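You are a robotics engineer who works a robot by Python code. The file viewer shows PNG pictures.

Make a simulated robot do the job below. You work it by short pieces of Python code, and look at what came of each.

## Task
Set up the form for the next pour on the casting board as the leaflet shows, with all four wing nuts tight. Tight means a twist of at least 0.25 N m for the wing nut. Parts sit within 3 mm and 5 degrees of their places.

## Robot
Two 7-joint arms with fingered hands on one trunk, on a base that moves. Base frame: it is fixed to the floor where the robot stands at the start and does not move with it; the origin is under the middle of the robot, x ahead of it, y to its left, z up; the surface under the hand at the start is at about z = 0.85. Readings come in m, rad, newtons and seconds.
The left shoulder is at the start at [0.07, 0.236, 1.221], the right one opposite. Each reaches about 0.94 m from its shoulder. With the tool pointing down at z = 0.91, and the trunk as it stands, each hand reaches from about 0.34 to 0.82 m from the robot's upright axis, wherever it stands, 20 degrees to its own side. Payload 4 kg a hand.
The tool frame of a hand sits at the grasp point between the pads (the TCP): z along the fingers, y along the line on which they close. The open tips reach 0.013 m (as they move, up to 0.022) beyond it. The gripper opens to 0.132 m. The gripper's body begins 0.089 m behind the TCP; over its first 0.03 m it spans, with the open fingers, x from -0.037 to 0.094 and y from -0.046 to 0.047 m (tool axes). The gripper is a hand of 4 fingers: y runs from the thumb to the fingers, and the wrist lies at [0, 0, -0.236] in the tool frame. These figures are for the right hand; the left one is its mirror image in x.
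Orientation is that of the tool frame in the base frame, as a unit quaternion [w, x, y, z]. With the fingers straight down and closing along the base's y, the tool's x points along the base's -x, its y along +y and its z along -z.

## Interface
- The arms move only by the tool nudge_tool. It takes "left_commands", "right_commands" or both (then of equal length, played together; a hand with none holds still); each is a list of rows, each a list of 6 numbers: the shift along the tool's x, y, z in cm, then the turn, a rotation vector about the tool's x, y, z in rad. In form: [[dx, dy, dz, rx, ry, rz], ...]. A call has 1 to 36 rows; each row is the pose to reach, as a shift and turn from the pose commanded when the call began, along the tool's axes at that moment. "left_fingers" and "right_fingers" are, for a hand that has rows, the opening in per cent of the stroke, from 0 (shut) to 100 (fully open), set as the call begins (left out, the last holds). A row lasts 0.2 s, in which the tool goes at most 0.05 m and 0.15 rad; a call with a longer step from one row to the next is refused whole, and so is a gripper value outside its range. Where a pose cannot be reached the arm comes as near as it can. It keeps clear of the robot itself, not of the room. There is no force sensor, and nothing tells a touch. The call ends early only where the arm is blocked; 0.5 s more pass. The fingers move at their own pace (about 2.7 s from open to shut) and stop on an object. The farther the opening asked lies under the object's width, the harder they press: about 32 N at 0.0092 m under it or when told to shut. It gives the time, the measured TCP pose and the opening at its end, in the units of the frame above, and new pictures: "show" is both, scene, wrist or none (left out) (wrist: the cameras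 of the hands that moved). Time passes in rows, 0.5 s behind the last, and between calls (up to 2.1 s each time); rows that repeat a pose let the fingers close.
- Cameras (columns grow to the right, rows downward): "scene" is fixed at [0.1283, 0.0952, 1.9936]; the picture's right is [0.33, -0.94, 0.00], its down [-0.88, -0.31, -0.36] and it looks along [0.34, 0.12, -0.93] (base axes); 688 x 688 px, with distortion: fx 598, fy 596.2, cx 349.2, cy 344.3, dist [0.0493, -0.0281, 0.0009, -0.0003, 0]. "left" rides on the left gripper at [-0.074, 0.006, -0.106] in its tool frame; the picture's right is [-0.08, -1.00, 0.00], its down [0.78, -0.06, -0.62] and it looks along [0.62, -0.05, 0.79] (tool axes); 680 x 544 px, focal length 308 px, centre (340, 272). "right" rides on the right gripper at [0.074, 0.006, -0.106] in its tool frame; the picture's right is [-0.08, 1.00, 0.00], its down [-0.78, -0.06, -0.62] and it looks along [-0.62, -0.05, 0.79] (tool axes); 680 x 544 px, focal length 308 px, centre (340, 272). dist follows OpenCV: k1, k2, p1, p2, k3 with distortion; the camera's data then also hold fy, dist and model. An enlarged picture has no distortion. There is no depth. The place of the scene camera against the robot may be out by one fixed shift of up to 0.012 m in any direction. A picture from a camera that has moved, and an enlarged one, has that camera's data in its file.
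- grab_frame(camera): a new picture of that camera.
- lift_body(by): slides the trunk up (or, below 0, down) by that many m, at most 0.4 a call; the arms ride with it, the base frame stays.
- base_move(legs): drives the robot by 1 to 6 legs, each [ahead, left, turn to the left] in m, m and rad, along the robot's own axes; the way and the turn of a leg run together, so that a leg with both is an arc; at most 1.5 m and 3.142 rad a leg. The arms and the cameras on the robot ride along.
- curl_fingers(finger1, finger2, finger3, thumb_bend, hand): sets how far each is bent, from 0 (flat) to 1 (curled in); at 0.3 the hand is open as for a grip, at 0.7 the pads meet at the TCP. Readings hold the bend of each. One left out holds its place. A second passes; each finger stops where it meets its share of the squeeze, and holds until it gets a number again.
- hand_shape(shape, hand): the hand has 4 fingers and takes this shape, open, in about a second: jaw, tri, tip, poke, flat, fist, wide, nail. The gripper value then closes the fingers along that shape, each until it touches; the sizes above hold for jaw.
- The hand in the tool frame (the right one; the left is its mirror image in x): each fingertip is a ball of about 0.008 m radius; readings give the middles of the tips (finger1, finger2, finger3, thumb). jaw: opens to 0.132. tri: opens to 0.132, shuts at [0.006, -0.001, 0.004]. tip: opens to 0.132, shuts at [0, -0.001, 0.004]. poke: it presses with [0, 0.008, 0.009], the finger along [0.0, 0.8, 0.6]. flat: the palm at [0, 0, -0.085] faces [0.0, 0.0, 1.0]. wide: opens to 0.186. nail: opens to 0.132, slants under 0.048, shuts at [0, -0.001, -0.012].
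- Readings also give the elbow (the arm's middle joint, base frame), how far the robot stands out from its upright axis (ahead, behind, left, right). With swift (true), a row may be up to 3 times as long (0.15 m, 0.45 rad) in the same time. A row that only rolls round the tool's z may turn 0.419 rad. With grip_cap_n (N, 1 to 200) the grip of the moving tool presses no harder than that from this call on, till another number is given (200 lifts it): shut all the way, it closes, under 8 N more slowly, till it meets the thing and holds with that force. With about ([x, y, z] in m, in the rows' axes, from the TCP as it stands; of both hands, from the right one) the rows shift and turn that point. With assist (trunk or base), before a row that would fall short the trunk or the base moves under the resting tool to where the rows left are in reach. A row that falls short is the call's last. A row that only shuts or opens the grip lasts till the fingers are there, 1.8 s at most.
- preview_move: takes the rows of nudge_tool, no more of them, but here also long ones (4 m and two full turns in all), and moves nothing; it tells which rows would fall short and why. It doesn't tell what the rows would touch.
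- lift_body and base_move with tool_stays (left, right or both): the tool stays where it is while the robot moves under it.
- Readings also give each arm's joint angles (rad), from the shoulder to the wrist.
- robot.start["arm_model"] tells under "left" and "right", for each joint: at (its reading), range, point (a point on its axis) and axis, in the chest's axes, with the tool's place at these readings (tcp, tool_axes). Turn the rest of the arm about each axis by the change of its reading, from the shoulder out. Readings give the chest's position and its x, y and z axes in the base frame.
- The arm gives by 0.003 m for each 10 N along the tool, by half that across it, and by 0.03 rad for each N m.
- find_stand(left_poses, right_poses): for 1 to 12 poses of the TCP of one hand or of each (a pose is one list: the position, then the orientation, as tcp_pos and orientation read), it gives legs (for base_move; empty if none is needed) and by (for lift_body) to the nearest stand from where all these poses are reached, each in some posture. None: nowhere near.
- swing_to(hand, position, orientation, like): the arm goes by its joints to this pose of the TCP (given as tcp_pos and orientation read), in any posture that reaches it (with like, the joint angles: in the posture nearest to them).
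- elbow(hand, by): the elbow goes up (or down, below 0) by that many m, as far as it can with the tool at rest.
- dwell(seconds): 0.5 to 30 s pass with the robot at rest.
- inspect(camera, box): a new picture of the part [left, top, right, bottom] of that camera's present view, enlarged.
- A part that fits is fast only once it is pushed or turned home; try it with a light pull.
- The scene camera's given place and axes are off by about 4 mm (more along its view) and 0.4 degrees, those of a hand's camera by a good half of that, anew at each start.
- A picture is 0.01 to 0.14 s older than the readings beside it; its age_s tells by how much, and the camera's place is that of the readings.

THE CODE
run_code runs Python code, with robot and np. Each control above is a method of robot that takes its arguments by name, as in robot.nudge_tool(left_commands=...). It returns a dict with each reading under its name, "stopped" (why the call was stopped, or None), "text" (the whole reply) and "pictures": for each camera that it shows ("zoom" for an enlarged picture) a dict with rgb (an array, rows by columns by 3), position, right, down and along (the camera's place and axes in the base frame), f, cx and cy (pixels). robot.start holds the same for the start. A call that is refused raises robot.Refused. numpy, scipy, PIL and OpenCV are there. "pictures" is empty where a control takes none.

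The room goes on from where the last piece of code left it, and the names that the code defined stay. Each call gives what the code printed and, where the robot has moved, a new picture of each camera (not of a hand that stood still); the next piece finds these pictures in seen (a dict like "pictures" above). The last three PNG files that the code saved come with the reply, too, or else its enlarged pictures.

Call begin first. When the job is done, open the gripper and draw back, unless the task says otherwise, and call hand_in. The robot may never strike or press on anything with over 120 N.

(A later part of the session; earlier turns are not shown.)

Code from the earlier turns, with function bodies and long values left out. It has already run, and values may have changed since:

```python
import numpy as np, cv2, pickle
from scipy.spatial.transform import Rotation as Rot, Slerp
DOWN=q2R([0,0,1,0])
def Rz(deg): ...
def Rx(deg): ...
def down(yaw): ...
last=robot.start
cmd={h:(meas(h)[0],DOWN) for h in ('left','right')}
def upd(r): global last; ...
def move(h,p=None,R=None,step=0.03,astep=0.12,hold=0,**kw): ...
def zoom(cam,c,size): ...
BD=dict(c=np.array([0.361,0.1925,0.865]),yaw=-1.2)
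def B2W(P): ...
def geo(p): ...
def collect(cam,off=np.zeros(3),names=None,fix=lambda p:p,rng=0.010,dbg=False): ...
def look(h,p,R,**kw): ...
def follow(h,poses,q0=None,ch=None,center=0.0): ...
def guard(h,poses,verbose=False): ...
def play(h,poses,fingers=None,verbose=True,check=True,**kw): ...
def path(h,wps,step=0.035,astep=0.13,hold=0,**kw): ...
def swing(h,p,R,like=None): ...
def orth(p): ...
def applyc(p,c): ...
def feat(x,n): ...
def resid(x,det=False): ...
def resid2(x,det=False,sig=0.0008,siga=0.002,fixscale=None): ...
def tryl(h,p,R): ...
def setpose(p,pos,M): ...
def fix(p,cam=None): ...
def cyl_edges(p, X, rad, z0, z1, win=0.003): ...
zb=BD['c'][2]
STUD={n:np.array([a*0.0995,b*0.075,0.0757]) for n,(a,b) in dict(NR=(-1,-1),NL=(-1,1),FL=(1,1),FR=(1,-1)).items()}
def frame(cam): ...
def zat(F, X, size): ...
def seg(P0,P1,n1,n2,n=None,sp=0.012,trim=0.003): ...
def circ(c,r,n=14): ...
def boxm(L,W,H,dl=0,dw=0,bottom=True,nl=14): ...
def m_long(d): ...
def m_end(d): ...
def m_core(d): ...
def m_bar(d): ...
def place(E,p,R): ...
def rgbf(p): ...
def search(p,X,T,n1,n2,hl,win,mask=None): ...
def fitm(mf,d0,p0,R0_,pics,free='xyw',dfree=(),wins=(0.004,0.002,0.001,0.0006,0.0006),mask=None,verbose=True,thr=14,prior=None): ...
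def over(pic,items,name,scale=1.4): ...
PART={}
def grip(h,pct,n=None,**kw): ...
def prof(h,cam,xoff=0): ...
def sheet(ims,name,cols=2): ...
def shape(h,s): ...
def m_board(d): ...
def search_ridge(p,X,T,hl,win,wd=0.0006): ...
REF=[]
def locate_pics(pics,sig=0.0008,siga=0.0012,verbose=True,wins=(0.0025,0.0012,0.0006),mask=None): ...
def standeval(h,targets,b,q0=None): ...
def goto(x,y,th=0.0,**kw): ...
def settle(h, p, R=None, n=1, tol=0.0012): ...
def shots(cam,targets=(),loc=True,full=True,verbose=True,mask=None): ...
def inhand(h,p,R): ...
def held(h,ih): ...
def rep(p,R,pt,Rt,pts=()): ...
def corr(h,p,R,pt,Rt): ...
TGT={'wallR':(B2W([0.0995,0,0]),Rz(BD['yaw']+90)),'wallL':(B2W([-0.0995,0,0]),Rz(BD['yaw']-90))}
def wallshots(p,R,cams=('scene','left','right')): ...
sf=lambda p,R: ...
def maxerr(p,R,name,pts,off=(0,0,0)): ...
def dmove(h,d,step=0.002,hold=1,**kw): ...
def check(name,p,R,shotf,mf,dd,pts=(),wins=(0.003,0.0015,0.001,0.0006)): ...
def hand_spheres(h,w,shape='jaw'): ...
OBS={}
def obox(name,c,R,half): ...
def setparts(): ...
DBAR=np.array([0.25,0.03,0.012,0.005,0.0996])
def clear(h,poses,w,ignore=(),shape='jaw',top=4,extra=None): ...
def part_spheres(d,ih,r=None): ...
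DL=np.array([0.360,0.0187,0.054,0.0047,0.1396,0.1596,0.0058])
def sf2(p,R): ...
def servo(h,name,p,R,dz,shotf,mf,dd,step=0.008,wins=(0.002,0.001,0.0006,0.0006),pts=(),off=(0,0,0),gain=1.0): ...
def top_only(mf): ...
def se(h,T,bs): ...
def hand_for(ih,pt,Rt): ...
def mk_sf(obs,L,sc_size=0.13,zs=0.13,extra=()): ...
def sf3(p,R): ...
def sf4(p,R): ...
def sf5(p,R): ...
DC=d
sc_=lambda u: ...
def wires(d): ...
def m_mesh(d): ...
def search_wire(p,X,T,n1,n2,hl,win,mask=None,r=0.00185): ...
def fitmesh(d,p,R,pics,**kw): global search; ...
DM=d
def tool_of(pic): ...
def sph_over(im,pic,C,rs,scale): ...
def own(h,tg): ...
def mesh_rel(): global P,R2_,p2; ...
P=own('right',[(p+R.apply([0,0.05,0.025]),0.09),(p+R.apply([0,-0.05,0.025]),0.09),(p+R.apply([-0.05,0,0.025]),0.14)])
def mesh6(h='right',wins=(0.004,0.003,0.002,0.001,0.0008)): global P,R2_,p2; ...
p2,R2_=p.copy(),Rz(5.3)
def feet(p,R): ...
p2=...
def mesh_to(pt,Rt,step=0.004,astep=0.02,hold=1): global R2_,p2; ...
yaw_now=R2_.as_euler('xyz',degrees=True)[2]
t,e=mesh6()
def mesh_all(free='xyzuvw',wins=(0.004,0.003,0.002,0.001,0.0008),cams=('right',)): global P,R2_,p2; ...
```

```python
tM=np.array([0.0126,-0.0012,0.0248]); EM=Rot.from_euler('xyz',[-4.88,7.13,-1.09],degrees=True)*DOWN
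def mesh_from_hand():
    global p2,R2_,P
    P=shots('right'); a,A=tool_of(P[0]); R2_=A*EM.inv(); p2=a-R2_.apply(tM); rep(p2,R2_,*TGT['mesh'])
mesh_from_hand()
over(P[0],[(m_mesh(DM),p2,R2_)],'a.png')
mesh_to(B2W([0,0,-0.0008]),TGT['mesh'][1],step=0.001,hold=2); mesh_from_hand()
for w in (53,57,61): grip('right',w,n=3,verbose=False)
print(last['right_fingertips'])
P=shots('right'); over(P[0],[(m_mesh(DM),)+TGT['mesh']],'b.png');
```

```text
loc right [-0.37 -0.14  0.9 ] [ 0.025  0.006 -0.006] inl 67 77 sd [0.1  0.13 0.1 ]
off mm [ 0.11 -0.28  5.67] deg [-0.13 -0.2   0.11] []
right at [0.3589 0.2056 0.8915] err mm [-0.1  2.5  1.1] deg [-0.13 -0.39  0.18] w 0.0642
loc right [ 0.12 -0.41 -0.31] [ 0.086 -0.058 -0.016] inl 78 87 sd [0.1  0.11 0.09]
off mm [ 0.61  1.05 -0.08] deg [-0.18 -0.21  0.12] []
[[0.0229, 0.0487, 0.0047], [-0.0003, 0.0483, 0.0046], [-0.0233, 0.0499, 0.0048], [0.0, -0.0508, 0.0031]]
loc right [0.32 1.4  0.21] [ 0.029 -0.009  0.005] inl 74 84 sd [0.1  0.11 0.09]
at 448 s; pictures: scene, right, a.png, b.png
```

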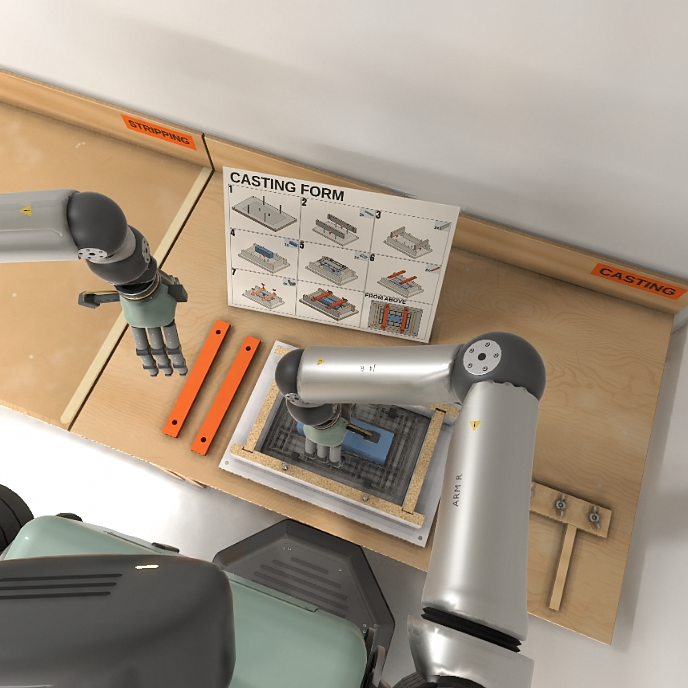

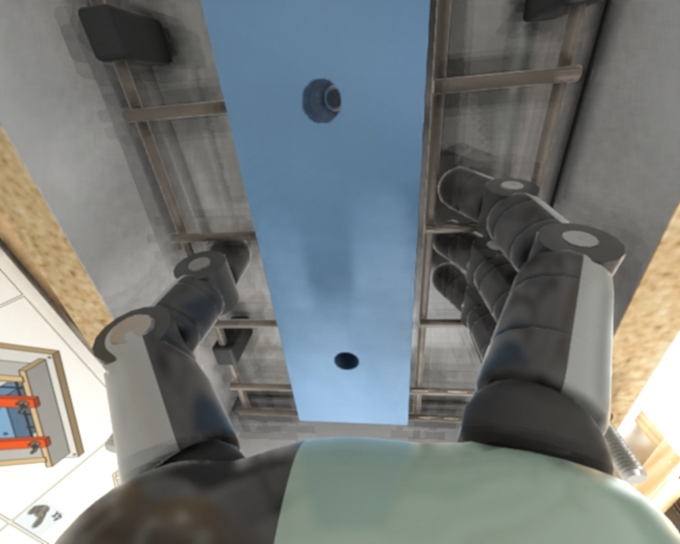

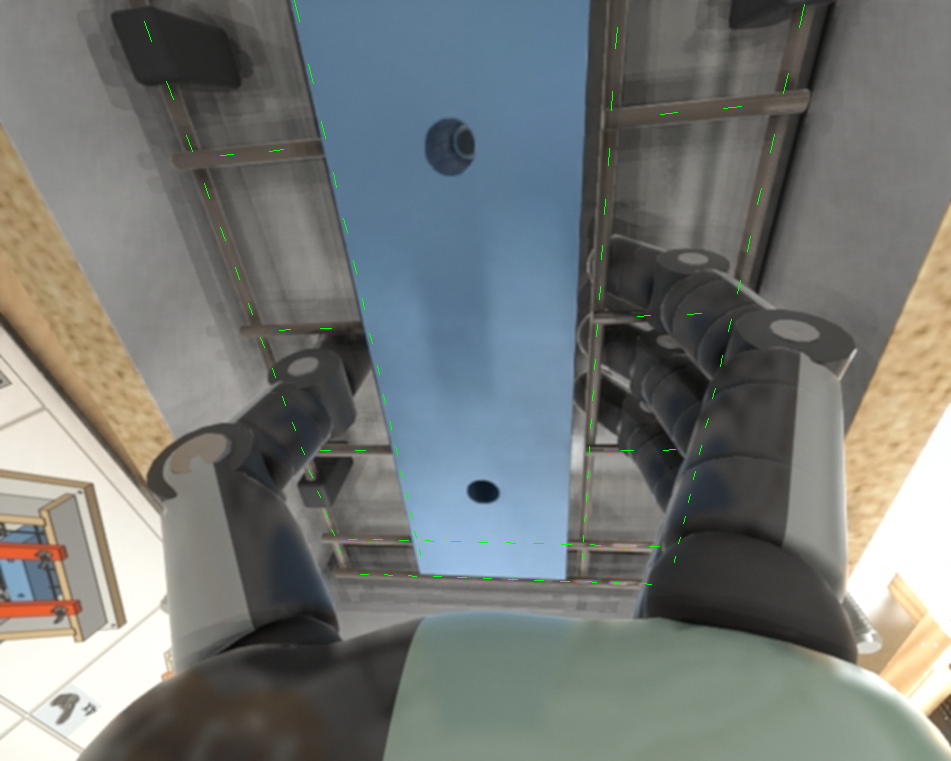

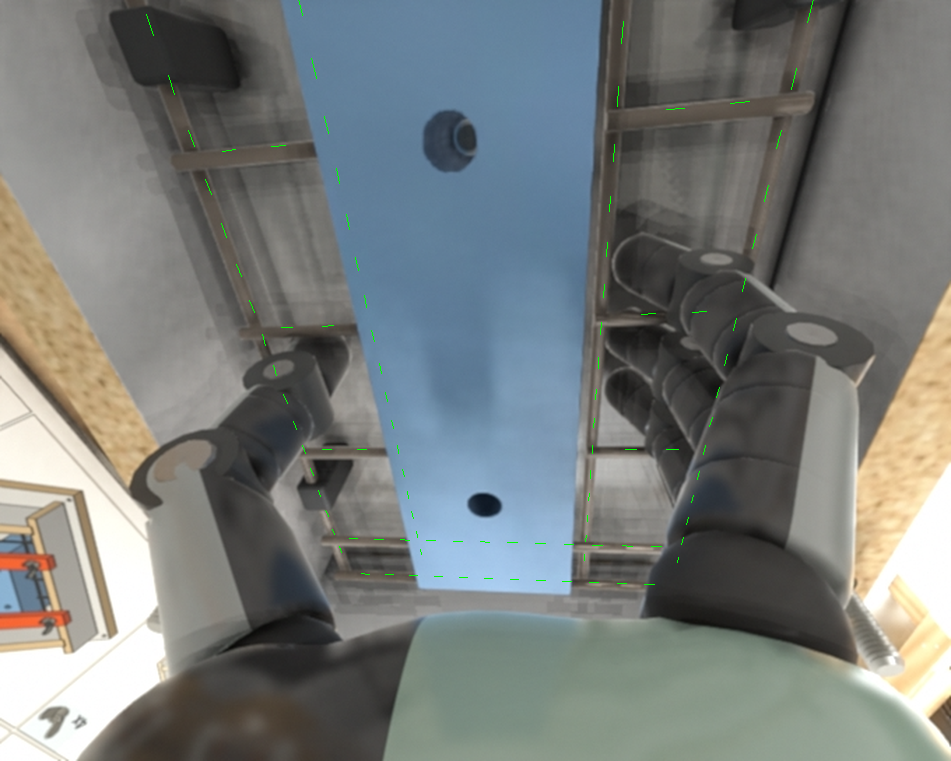

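```python
dmove('right',cmd['right'][1].apply([0,0,-0.018]),step=0.002)
dmove('right',[0,0,0.10],step=0.012)
move('right',[0.37,0.0,1.05],Rx(5)*down(90),fingers=100,grip_cap_n=200,hold=1); print(last['right_elbow'])
p2,R2_=TGT['mesh']
SF=frame('scene'); P=[zat(SF,B2W([0,0.065,0.025]),0.19),zat(SF,B2W([0,-0.065,0.025]),0.19)]+shots('right',[(B2W([0,-0.06,0.025]),0.17)])
d,p2,R2_=fitmesh(DM,p2,R2_,P,free='xyw',wins=(0.002,0.0015,0.001,0.0008)); rep(p2,R2_,*TGT['mesh'])
sheet([over(q,[(m_mesh(DM),p2,R2_)],'a.png',1) for q in P],'a.png')
```

```text
right at [0.3562 0.2066 0.9094] err mm [-1.4  1.2  1.2] deg [-0.21 -0.31  0.17] w 0.0811
right at [0.3567 0.2078 1.009 ] err mm [-0.9  2.4  0.8] deg [-0.29 -0.22  0.16] w 0.0811
right at [0.3689 0.0005 1.051 ] err mm [-1.1  0.5  1. ] deg [-0.06 -0.25  0.07] w 0.1319
[0.2556, -0.2648, 1.4707]
loc right [ 0.56 -1.36 -0.56] [-0.063 -0.009 -0.063] inl 213 378 sd [0.17 0.17 0.17]
fit p [0.3581 0.194  0.8669] eul [ 0.    0.   89.13] d  inl [(29, 47), (38, 61), (2, 16), (57, 67)] sd [0.04 0.04 0.05]
off mm [0.35 1.34 0.  ] deg [0.   0.   0.21] []
at 455 s; pictures: scene, right, a.png
```

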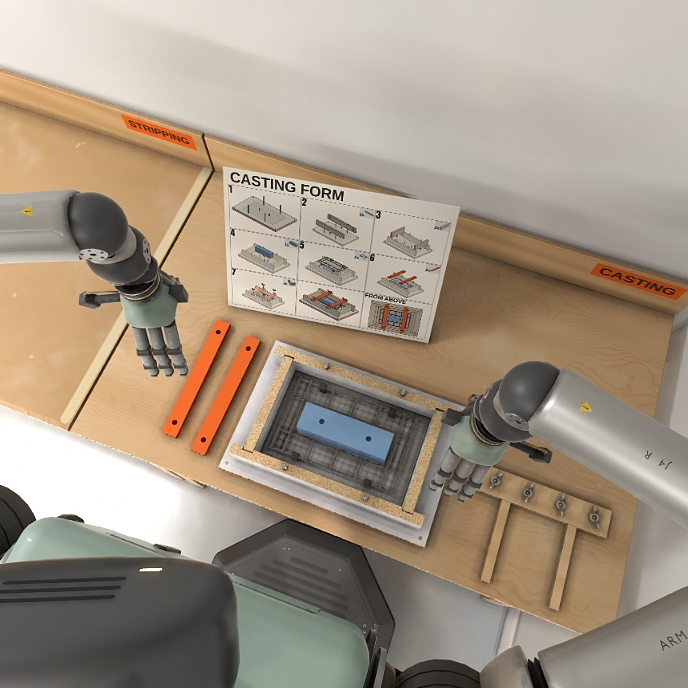

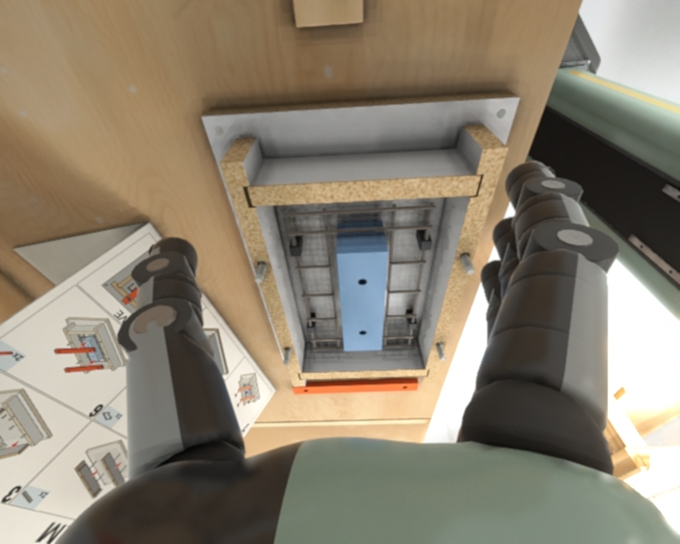

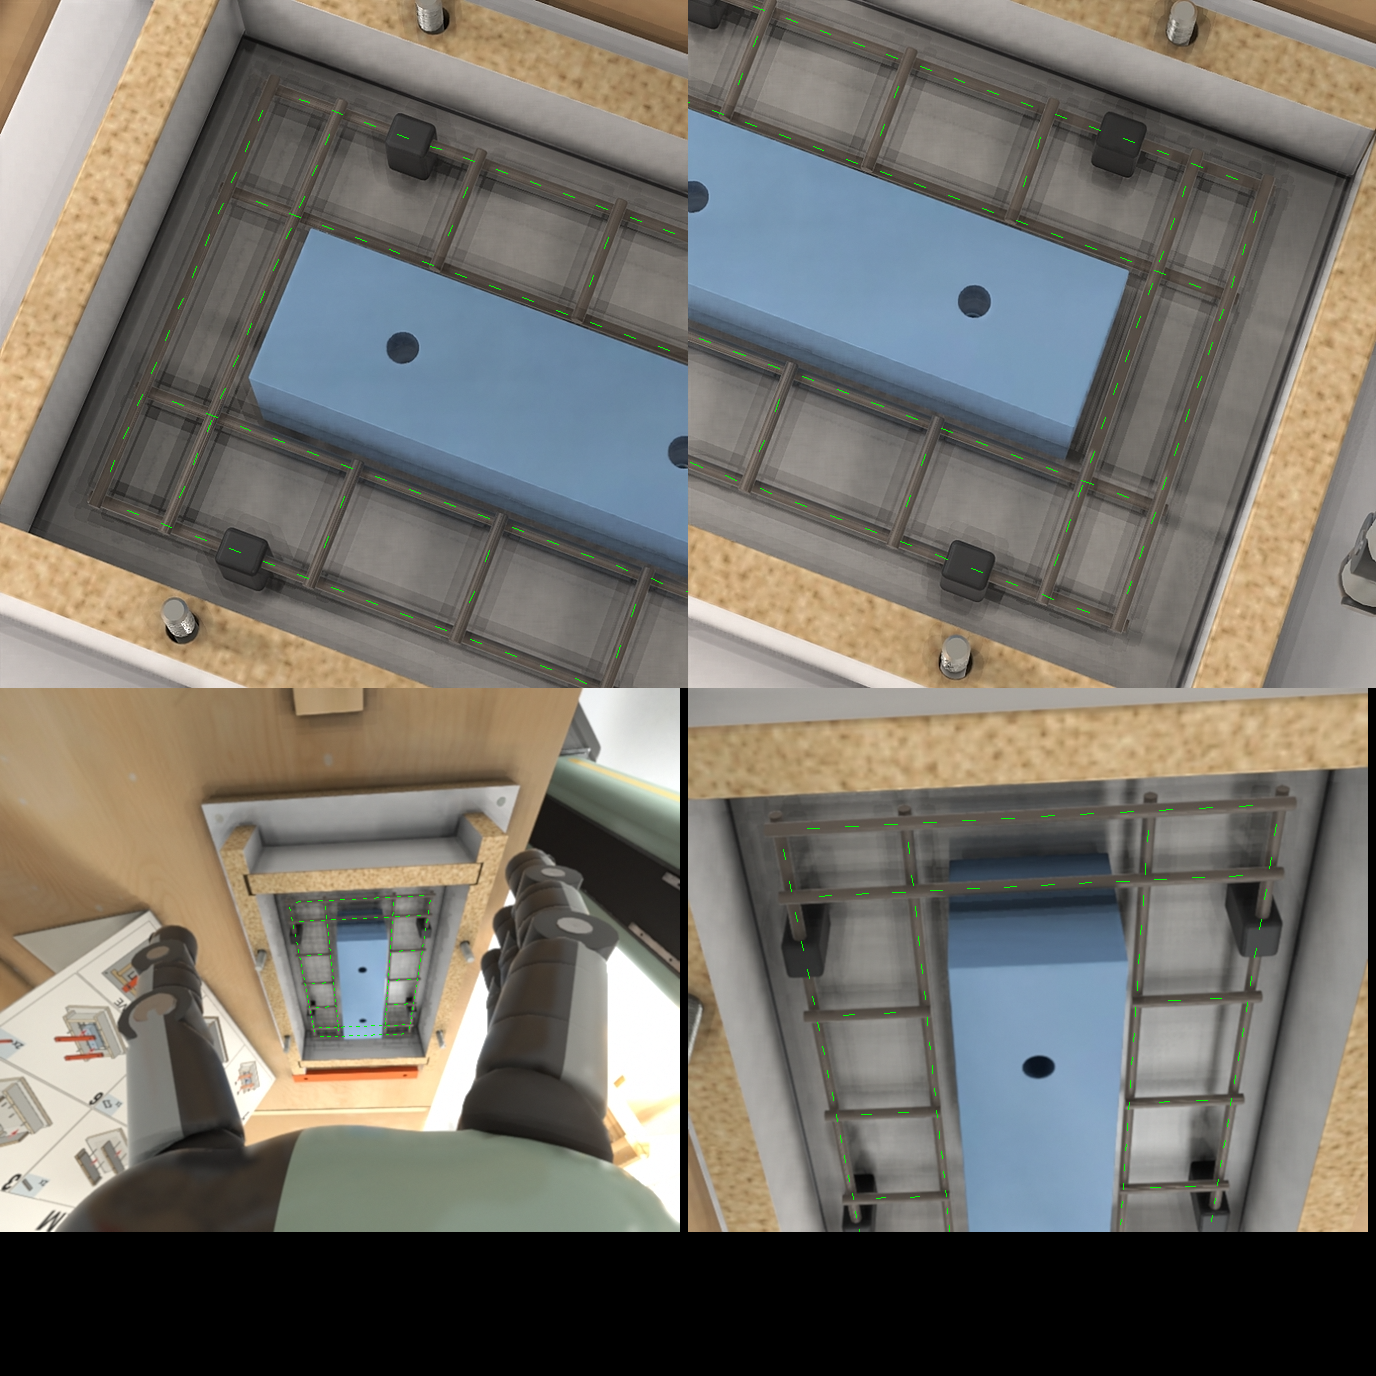

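```python
import inspect as _i
import types
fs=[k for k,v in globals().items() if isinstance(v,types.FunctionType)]
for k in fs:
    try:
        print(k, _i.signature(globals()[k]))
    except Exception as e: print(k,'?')
F=frame('scene')
from PIL import Image
Image.fromarray(F['rgb']).resize((1376,1376)).save('s.png')
print(last.keys())
print({k:last[k] for k in last if k not in('pictures','text')})
```

```text
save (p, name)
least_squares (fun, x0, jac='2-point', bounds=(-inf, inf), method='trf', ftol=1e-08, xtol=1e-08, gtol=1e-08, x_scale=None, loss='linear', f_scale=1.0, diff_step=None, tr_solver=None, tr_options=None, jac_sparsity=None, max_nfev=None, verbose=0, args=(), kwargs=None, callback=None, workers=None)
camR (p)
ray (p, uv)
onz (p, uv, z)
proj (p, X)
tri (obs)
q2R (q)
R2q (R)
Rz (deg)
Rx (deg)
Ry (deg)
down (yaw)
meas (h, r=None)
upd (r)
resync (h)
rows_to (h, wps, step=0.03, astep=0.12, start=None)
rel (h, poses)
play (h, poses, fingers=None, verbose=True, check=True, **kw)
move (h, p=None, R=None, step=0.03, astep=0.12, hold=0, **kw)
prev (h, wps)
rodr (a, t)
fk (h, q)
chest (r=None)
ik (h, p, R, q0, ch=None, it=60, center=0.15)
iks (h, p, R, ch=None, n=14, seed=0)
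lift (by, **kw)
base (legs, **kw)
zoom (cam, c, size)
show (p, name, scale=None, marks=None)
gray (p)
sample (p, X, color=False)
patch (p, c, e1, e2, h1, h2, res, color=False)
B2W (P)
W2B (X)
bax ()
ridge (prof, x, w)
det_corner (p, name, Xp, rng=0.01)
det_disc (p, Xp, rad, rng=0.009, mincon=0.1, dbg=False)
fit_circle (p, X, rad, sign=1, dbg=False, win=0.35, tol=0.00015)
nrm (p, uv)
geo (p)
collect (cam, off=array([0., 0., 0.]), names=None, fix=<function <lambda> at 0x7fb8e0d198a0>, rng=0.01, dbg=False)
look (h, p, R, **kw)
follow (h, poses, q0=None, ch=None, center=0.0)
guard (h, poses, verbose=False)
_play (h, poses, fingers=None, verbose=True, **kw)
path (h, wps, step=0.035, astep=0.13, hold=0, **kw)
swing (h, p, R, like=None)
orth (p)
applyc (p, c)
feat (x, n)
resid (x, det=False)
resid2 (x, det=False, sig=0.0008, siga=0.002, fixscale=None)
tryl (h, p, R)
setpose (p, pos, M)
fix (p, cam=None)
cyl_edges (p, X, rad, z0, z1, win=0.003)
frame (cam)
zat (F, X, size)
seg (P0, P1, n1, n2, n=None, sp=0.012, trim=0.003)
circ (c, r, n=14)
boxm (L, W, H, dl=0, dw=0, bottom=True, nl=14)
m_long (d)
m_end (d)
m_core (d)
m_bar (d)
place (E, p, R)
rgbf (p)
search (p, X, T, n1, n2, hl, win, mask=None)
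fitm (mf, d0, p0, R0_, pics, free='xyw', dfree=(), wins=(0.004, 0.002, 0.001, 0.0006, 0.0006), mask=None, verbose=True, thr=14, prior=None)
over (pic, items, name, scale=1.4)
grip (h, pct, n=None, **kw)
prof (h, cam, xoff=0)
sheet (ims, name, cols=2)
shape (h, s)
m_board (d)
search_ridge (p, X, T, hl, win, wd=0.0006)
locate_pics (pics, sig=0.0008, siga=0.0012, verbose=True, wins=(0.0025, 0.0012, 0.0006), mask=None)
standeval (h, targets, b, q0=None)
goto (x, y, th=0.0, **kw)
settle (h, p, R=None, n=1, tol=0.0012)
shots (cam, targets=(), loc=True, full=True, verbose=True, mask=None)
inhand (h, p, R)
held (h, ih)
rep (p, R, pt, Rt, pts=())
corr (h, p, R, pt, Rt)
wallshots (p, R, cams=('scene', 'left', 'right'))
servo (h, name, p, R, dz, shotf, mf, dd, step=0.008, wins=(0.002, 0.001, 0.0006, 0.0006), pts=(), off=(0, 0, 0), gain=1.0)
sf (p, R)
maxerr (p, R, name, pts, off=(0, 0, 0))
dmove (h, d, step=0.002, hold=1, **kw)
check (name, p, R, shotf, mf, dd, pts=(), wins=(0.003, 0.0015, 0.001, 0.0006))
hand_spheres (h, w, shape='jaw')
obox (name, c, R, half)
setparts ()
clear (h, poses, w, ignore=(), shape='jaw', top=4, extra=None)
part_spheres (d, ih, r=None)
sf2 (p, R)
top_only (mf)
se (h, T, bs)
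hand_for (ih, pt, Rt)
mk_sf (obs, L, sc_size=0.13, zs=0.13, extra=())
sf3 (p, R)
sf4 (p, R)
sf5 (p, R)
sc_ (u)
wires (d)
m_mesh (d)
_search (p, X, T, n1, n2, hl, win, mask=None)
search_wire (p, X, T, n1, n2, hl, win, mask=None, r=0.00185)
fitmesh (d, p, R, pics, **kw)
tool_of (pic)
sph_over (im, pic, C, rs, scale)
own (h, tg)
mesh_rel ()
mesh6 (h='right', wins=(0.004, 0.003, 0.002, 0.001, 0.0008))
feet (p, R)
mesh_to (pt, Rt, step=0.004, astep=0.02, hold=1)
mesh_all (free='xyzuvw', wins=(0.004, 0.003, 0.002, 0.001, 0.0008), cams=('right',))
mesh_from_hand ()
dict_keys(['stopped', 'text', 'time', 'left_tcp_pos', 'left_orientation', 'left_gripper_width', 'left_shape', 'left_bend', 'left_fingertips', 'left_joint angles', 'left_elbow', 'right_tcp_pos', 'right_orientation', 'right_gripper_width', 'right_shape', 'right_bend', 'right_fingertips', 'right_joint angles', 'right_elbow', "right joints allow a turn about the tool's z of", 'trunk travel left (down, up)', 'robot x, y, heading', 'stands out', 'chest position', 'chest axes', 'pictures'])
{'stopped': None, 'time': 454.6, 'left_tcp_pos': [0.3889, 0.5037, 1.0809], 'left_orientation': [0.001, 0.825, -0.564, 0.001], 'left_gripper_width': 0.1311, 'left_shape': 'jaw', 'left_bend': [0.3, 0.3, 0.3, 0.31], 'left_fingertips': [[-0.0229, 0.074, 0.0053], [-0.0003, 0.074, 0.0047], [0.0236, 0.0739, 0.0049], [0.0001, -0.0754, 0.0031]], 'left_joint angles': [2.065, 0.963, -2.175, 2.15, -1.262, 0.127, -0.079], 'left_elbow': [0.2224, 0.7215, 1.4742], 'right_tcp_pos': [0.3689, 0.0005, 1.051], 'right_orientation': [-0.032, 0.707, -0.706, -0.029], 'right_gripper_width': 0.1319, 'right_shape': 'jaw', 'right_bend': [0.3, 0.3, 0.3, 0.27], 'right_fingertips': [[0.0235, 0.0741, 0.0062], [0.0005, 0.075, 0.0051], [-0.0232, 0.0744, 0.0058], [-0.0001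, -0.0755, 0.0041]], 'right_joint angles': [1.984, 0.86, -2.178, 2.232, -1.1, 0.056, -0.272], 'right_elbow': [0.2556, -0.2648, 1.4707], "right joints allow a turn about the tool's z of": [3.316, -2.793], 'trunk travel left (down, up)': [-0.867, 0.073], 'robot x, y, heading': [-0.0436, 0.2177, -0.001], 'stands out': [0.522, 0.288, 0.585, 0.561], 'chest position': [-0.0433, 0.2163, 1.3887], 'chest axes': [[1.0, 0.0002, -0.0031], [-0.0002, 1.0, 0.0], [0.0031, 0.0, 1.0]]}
at 455 s; pictures: s.png
```

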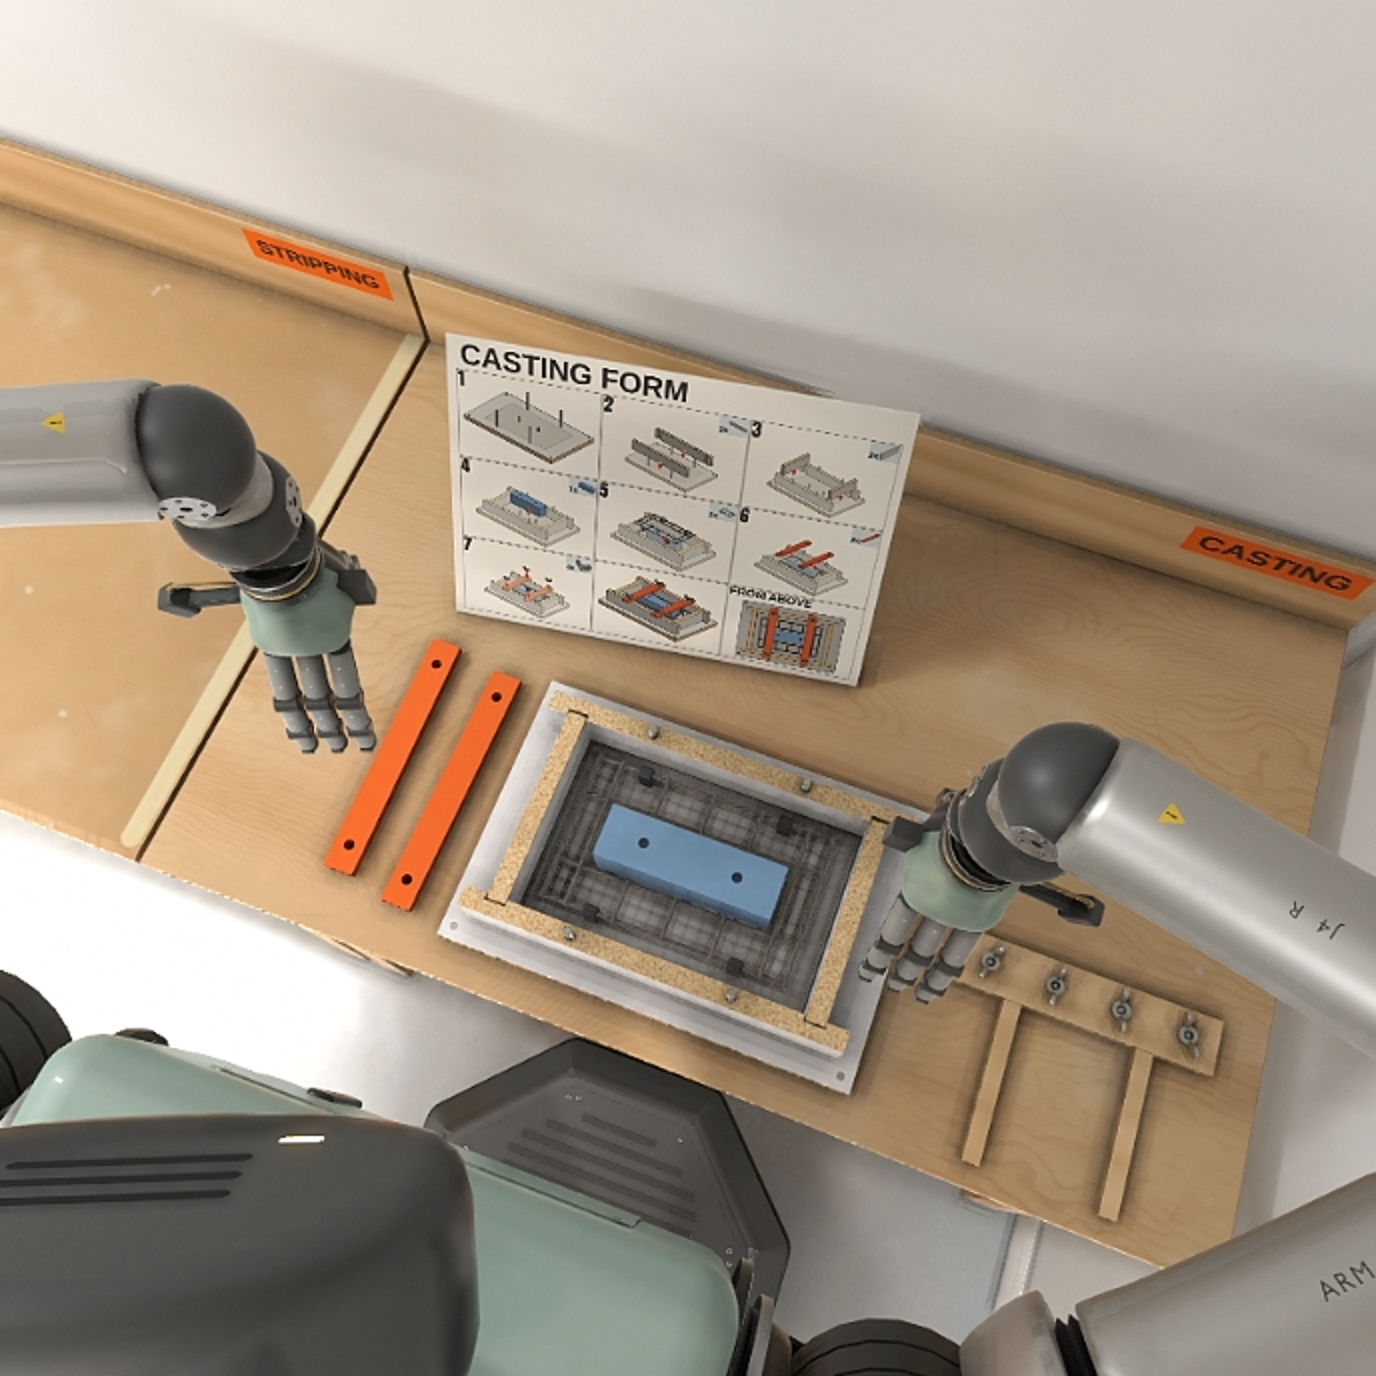

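```python
print(TGT); print(PART); print(DBAR); print(STUD); print(BD); print(list(OBS.keys()))
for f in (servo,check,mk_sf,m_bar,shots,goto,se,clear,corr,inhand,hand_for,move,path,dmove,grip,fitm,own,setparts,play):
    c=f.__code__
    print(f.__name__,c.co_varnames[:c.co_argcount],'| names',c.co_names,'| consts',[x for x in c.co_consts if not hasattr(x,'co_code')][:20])
z1=zoom('scene',(400,285),100); z2=zoom('scene',(270,295),100); z3=zoom('scene',(370,315),130)
print(type(z1))
sheet([Image.fromarray(z['rgb']) for z in (z1,z2,z3)],'s.png')
```

```text
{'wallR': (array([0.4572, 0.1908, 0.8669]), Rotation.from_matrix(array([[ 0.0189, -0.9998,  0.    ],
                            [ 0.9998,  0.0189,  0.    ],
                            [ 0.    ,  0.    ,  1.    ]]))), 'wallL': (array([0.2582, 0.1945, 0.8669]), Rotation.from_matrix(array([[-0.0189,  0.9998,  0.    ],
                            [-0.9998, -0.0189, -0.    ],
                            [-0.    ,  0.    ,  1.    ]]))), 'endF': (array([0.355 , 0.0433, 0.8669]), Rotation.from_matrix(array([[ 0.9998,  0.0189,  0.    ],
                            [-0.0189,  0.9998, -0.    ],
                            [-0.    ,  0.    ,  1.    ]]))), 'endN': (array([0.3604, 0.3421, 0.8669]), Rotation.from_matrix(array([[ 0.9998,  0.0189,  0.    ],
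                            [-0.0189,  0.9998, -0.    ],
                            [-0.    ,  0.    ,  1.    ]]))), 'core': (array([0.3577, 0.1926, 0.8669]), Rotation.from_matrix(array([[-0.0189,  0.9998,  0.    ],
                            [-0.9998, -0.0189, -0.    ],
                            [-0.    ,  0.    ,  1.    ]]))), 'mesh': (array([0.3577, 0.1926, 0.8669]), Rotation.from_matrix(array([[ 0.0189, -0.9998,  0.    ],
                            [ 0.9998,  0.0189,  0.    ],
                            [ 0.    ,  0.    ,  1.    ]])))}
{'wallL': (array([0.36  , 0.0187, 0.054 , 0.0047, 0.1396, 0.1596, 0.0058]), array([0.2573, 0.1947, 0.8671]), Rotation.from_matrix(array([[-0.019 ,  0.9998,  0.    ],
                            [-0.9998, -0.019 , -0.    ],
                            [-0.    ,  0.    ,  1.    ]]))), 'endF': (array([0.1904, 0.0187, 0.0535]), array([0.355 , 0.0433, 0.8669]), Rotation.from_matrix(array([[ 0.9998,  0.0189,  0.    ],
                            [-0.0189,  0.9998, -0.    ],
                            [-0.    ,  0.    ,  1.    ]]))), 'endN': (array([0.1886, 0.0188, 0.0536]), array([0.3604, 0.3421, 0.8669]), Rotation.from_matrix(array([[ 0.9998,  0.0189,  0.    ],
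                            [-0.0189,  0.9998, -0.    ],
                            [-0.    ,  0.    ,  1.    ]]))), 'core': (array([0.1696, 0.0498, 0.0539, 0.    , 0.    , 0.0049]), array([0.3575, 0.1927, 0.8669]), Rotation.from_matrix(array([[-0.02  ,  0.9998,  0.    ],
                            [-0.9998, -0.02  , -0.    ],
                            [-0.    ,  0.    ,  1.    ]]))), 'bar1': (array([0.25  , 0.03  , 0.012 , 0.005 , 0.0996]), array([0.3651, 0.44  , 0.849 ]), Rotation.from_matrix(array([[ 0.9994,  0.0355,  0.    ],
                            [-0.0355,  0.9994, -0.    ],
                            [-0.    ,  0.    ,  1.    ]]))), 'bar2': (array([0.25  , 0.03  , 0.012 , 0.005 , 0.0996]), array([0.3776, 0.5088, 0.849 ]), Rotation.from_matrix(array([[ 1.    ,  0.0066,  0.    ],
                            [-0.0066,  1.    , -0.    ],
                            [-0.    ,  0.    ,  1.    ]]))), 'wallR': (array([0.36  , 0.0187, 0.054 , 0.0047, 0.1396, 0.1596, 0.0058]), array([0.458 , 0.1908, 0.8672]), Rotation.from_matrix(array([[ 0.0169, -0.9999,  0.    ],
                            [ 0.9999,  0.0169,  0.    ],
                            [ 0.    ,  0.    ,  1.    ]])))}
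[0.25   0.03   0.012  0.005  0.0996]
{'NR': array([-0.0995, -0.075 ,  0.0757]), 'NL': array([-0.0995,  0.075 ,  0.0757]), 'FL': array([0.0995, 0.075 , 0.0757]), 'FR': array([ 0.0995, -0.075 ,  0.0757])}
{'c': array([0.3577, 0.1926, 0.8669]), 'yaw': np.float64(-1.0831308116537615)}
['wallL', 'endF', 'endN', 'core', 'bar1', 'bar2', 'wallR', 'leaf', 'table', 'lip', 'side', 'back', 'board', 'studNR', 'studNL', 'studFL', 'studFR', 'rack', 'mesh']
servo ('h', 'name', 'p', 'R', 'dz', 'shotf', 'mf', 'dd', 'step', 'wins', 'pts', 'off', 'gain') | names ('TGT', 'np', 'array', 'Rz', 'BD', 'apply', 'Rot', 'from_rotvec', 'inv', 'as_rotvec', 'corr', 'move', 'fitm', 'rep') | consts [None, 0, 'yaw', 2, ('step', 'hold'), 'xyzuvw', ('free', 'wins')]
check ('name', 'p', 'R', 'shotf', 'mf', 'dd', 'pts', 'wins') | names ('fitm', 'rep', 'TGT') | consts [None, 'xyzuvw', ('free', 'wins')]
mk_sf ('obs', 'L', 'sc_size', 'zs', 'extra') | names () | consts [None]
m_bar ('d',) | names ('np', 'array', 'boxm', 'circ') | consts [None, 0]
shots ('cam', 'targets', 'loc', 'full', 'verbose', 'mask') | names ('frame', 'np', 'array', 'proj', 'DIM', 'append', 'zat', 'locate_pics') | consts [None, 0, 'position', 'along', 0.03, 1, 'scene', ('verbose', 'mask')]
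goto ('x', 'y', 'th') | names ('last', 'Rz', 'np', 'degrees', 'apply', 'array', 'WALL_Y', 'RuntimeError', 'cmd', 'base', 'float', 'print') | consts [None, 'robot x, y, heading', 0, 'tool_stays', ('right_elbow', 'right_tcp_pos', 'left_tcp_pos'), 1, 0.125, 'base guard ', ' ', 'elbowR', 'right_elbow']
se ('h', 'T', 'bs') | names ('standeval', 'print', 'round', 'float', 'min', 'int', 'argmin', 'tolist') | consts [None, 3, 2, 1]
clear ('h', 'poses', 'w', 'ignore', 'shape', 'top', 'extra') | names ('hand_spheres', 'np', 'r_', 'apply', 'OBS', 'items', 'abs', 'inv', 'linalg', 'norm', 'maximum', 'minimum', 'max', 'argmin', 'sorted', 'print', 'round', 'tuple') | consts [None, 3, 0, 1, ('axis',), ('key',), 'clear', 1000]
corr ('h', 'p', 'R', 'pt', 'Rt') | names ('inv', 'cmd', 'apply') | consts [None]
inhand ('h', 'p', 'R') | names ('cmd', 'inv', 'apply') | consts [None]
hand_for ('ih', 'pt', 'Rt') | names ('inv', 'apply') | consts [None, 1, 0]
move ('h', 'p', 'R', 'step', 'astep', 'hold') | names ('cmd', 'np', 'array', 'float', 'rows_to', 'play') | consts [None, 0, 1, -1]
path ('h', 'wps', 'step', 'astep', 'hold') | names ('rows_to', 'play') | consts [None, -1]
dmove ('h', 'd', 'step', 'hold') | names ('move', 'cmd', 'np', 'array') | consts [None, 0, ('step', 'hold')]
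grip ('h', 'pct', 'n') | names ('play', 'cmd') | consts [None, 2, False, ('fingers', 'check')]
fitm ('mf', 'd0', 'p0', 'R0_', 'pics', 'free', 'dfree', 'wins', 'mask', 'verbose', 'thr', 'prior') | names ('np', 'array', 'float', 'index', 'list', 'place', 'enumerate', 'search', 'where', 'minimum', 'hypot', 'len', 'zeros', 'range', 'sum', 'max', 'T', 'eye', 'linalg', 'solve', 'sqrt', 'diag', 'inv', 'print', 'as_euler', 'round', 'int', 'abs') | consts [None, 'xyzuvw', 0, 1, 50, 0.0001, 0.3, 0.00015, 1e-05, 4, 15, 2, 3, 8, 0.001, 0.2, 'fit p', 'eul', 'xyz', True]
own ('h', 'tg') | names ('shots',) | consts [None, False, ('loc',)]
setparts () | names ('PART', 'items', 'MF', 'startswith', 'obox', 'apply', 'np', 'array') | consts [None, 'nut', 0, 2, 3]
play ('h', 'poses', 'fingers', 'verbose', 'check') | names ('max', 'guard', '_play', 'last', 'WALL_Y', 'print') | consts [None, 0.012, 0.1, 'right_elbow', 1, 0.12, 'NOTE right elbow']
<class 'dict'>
at 455 s; pictures: s.png
```

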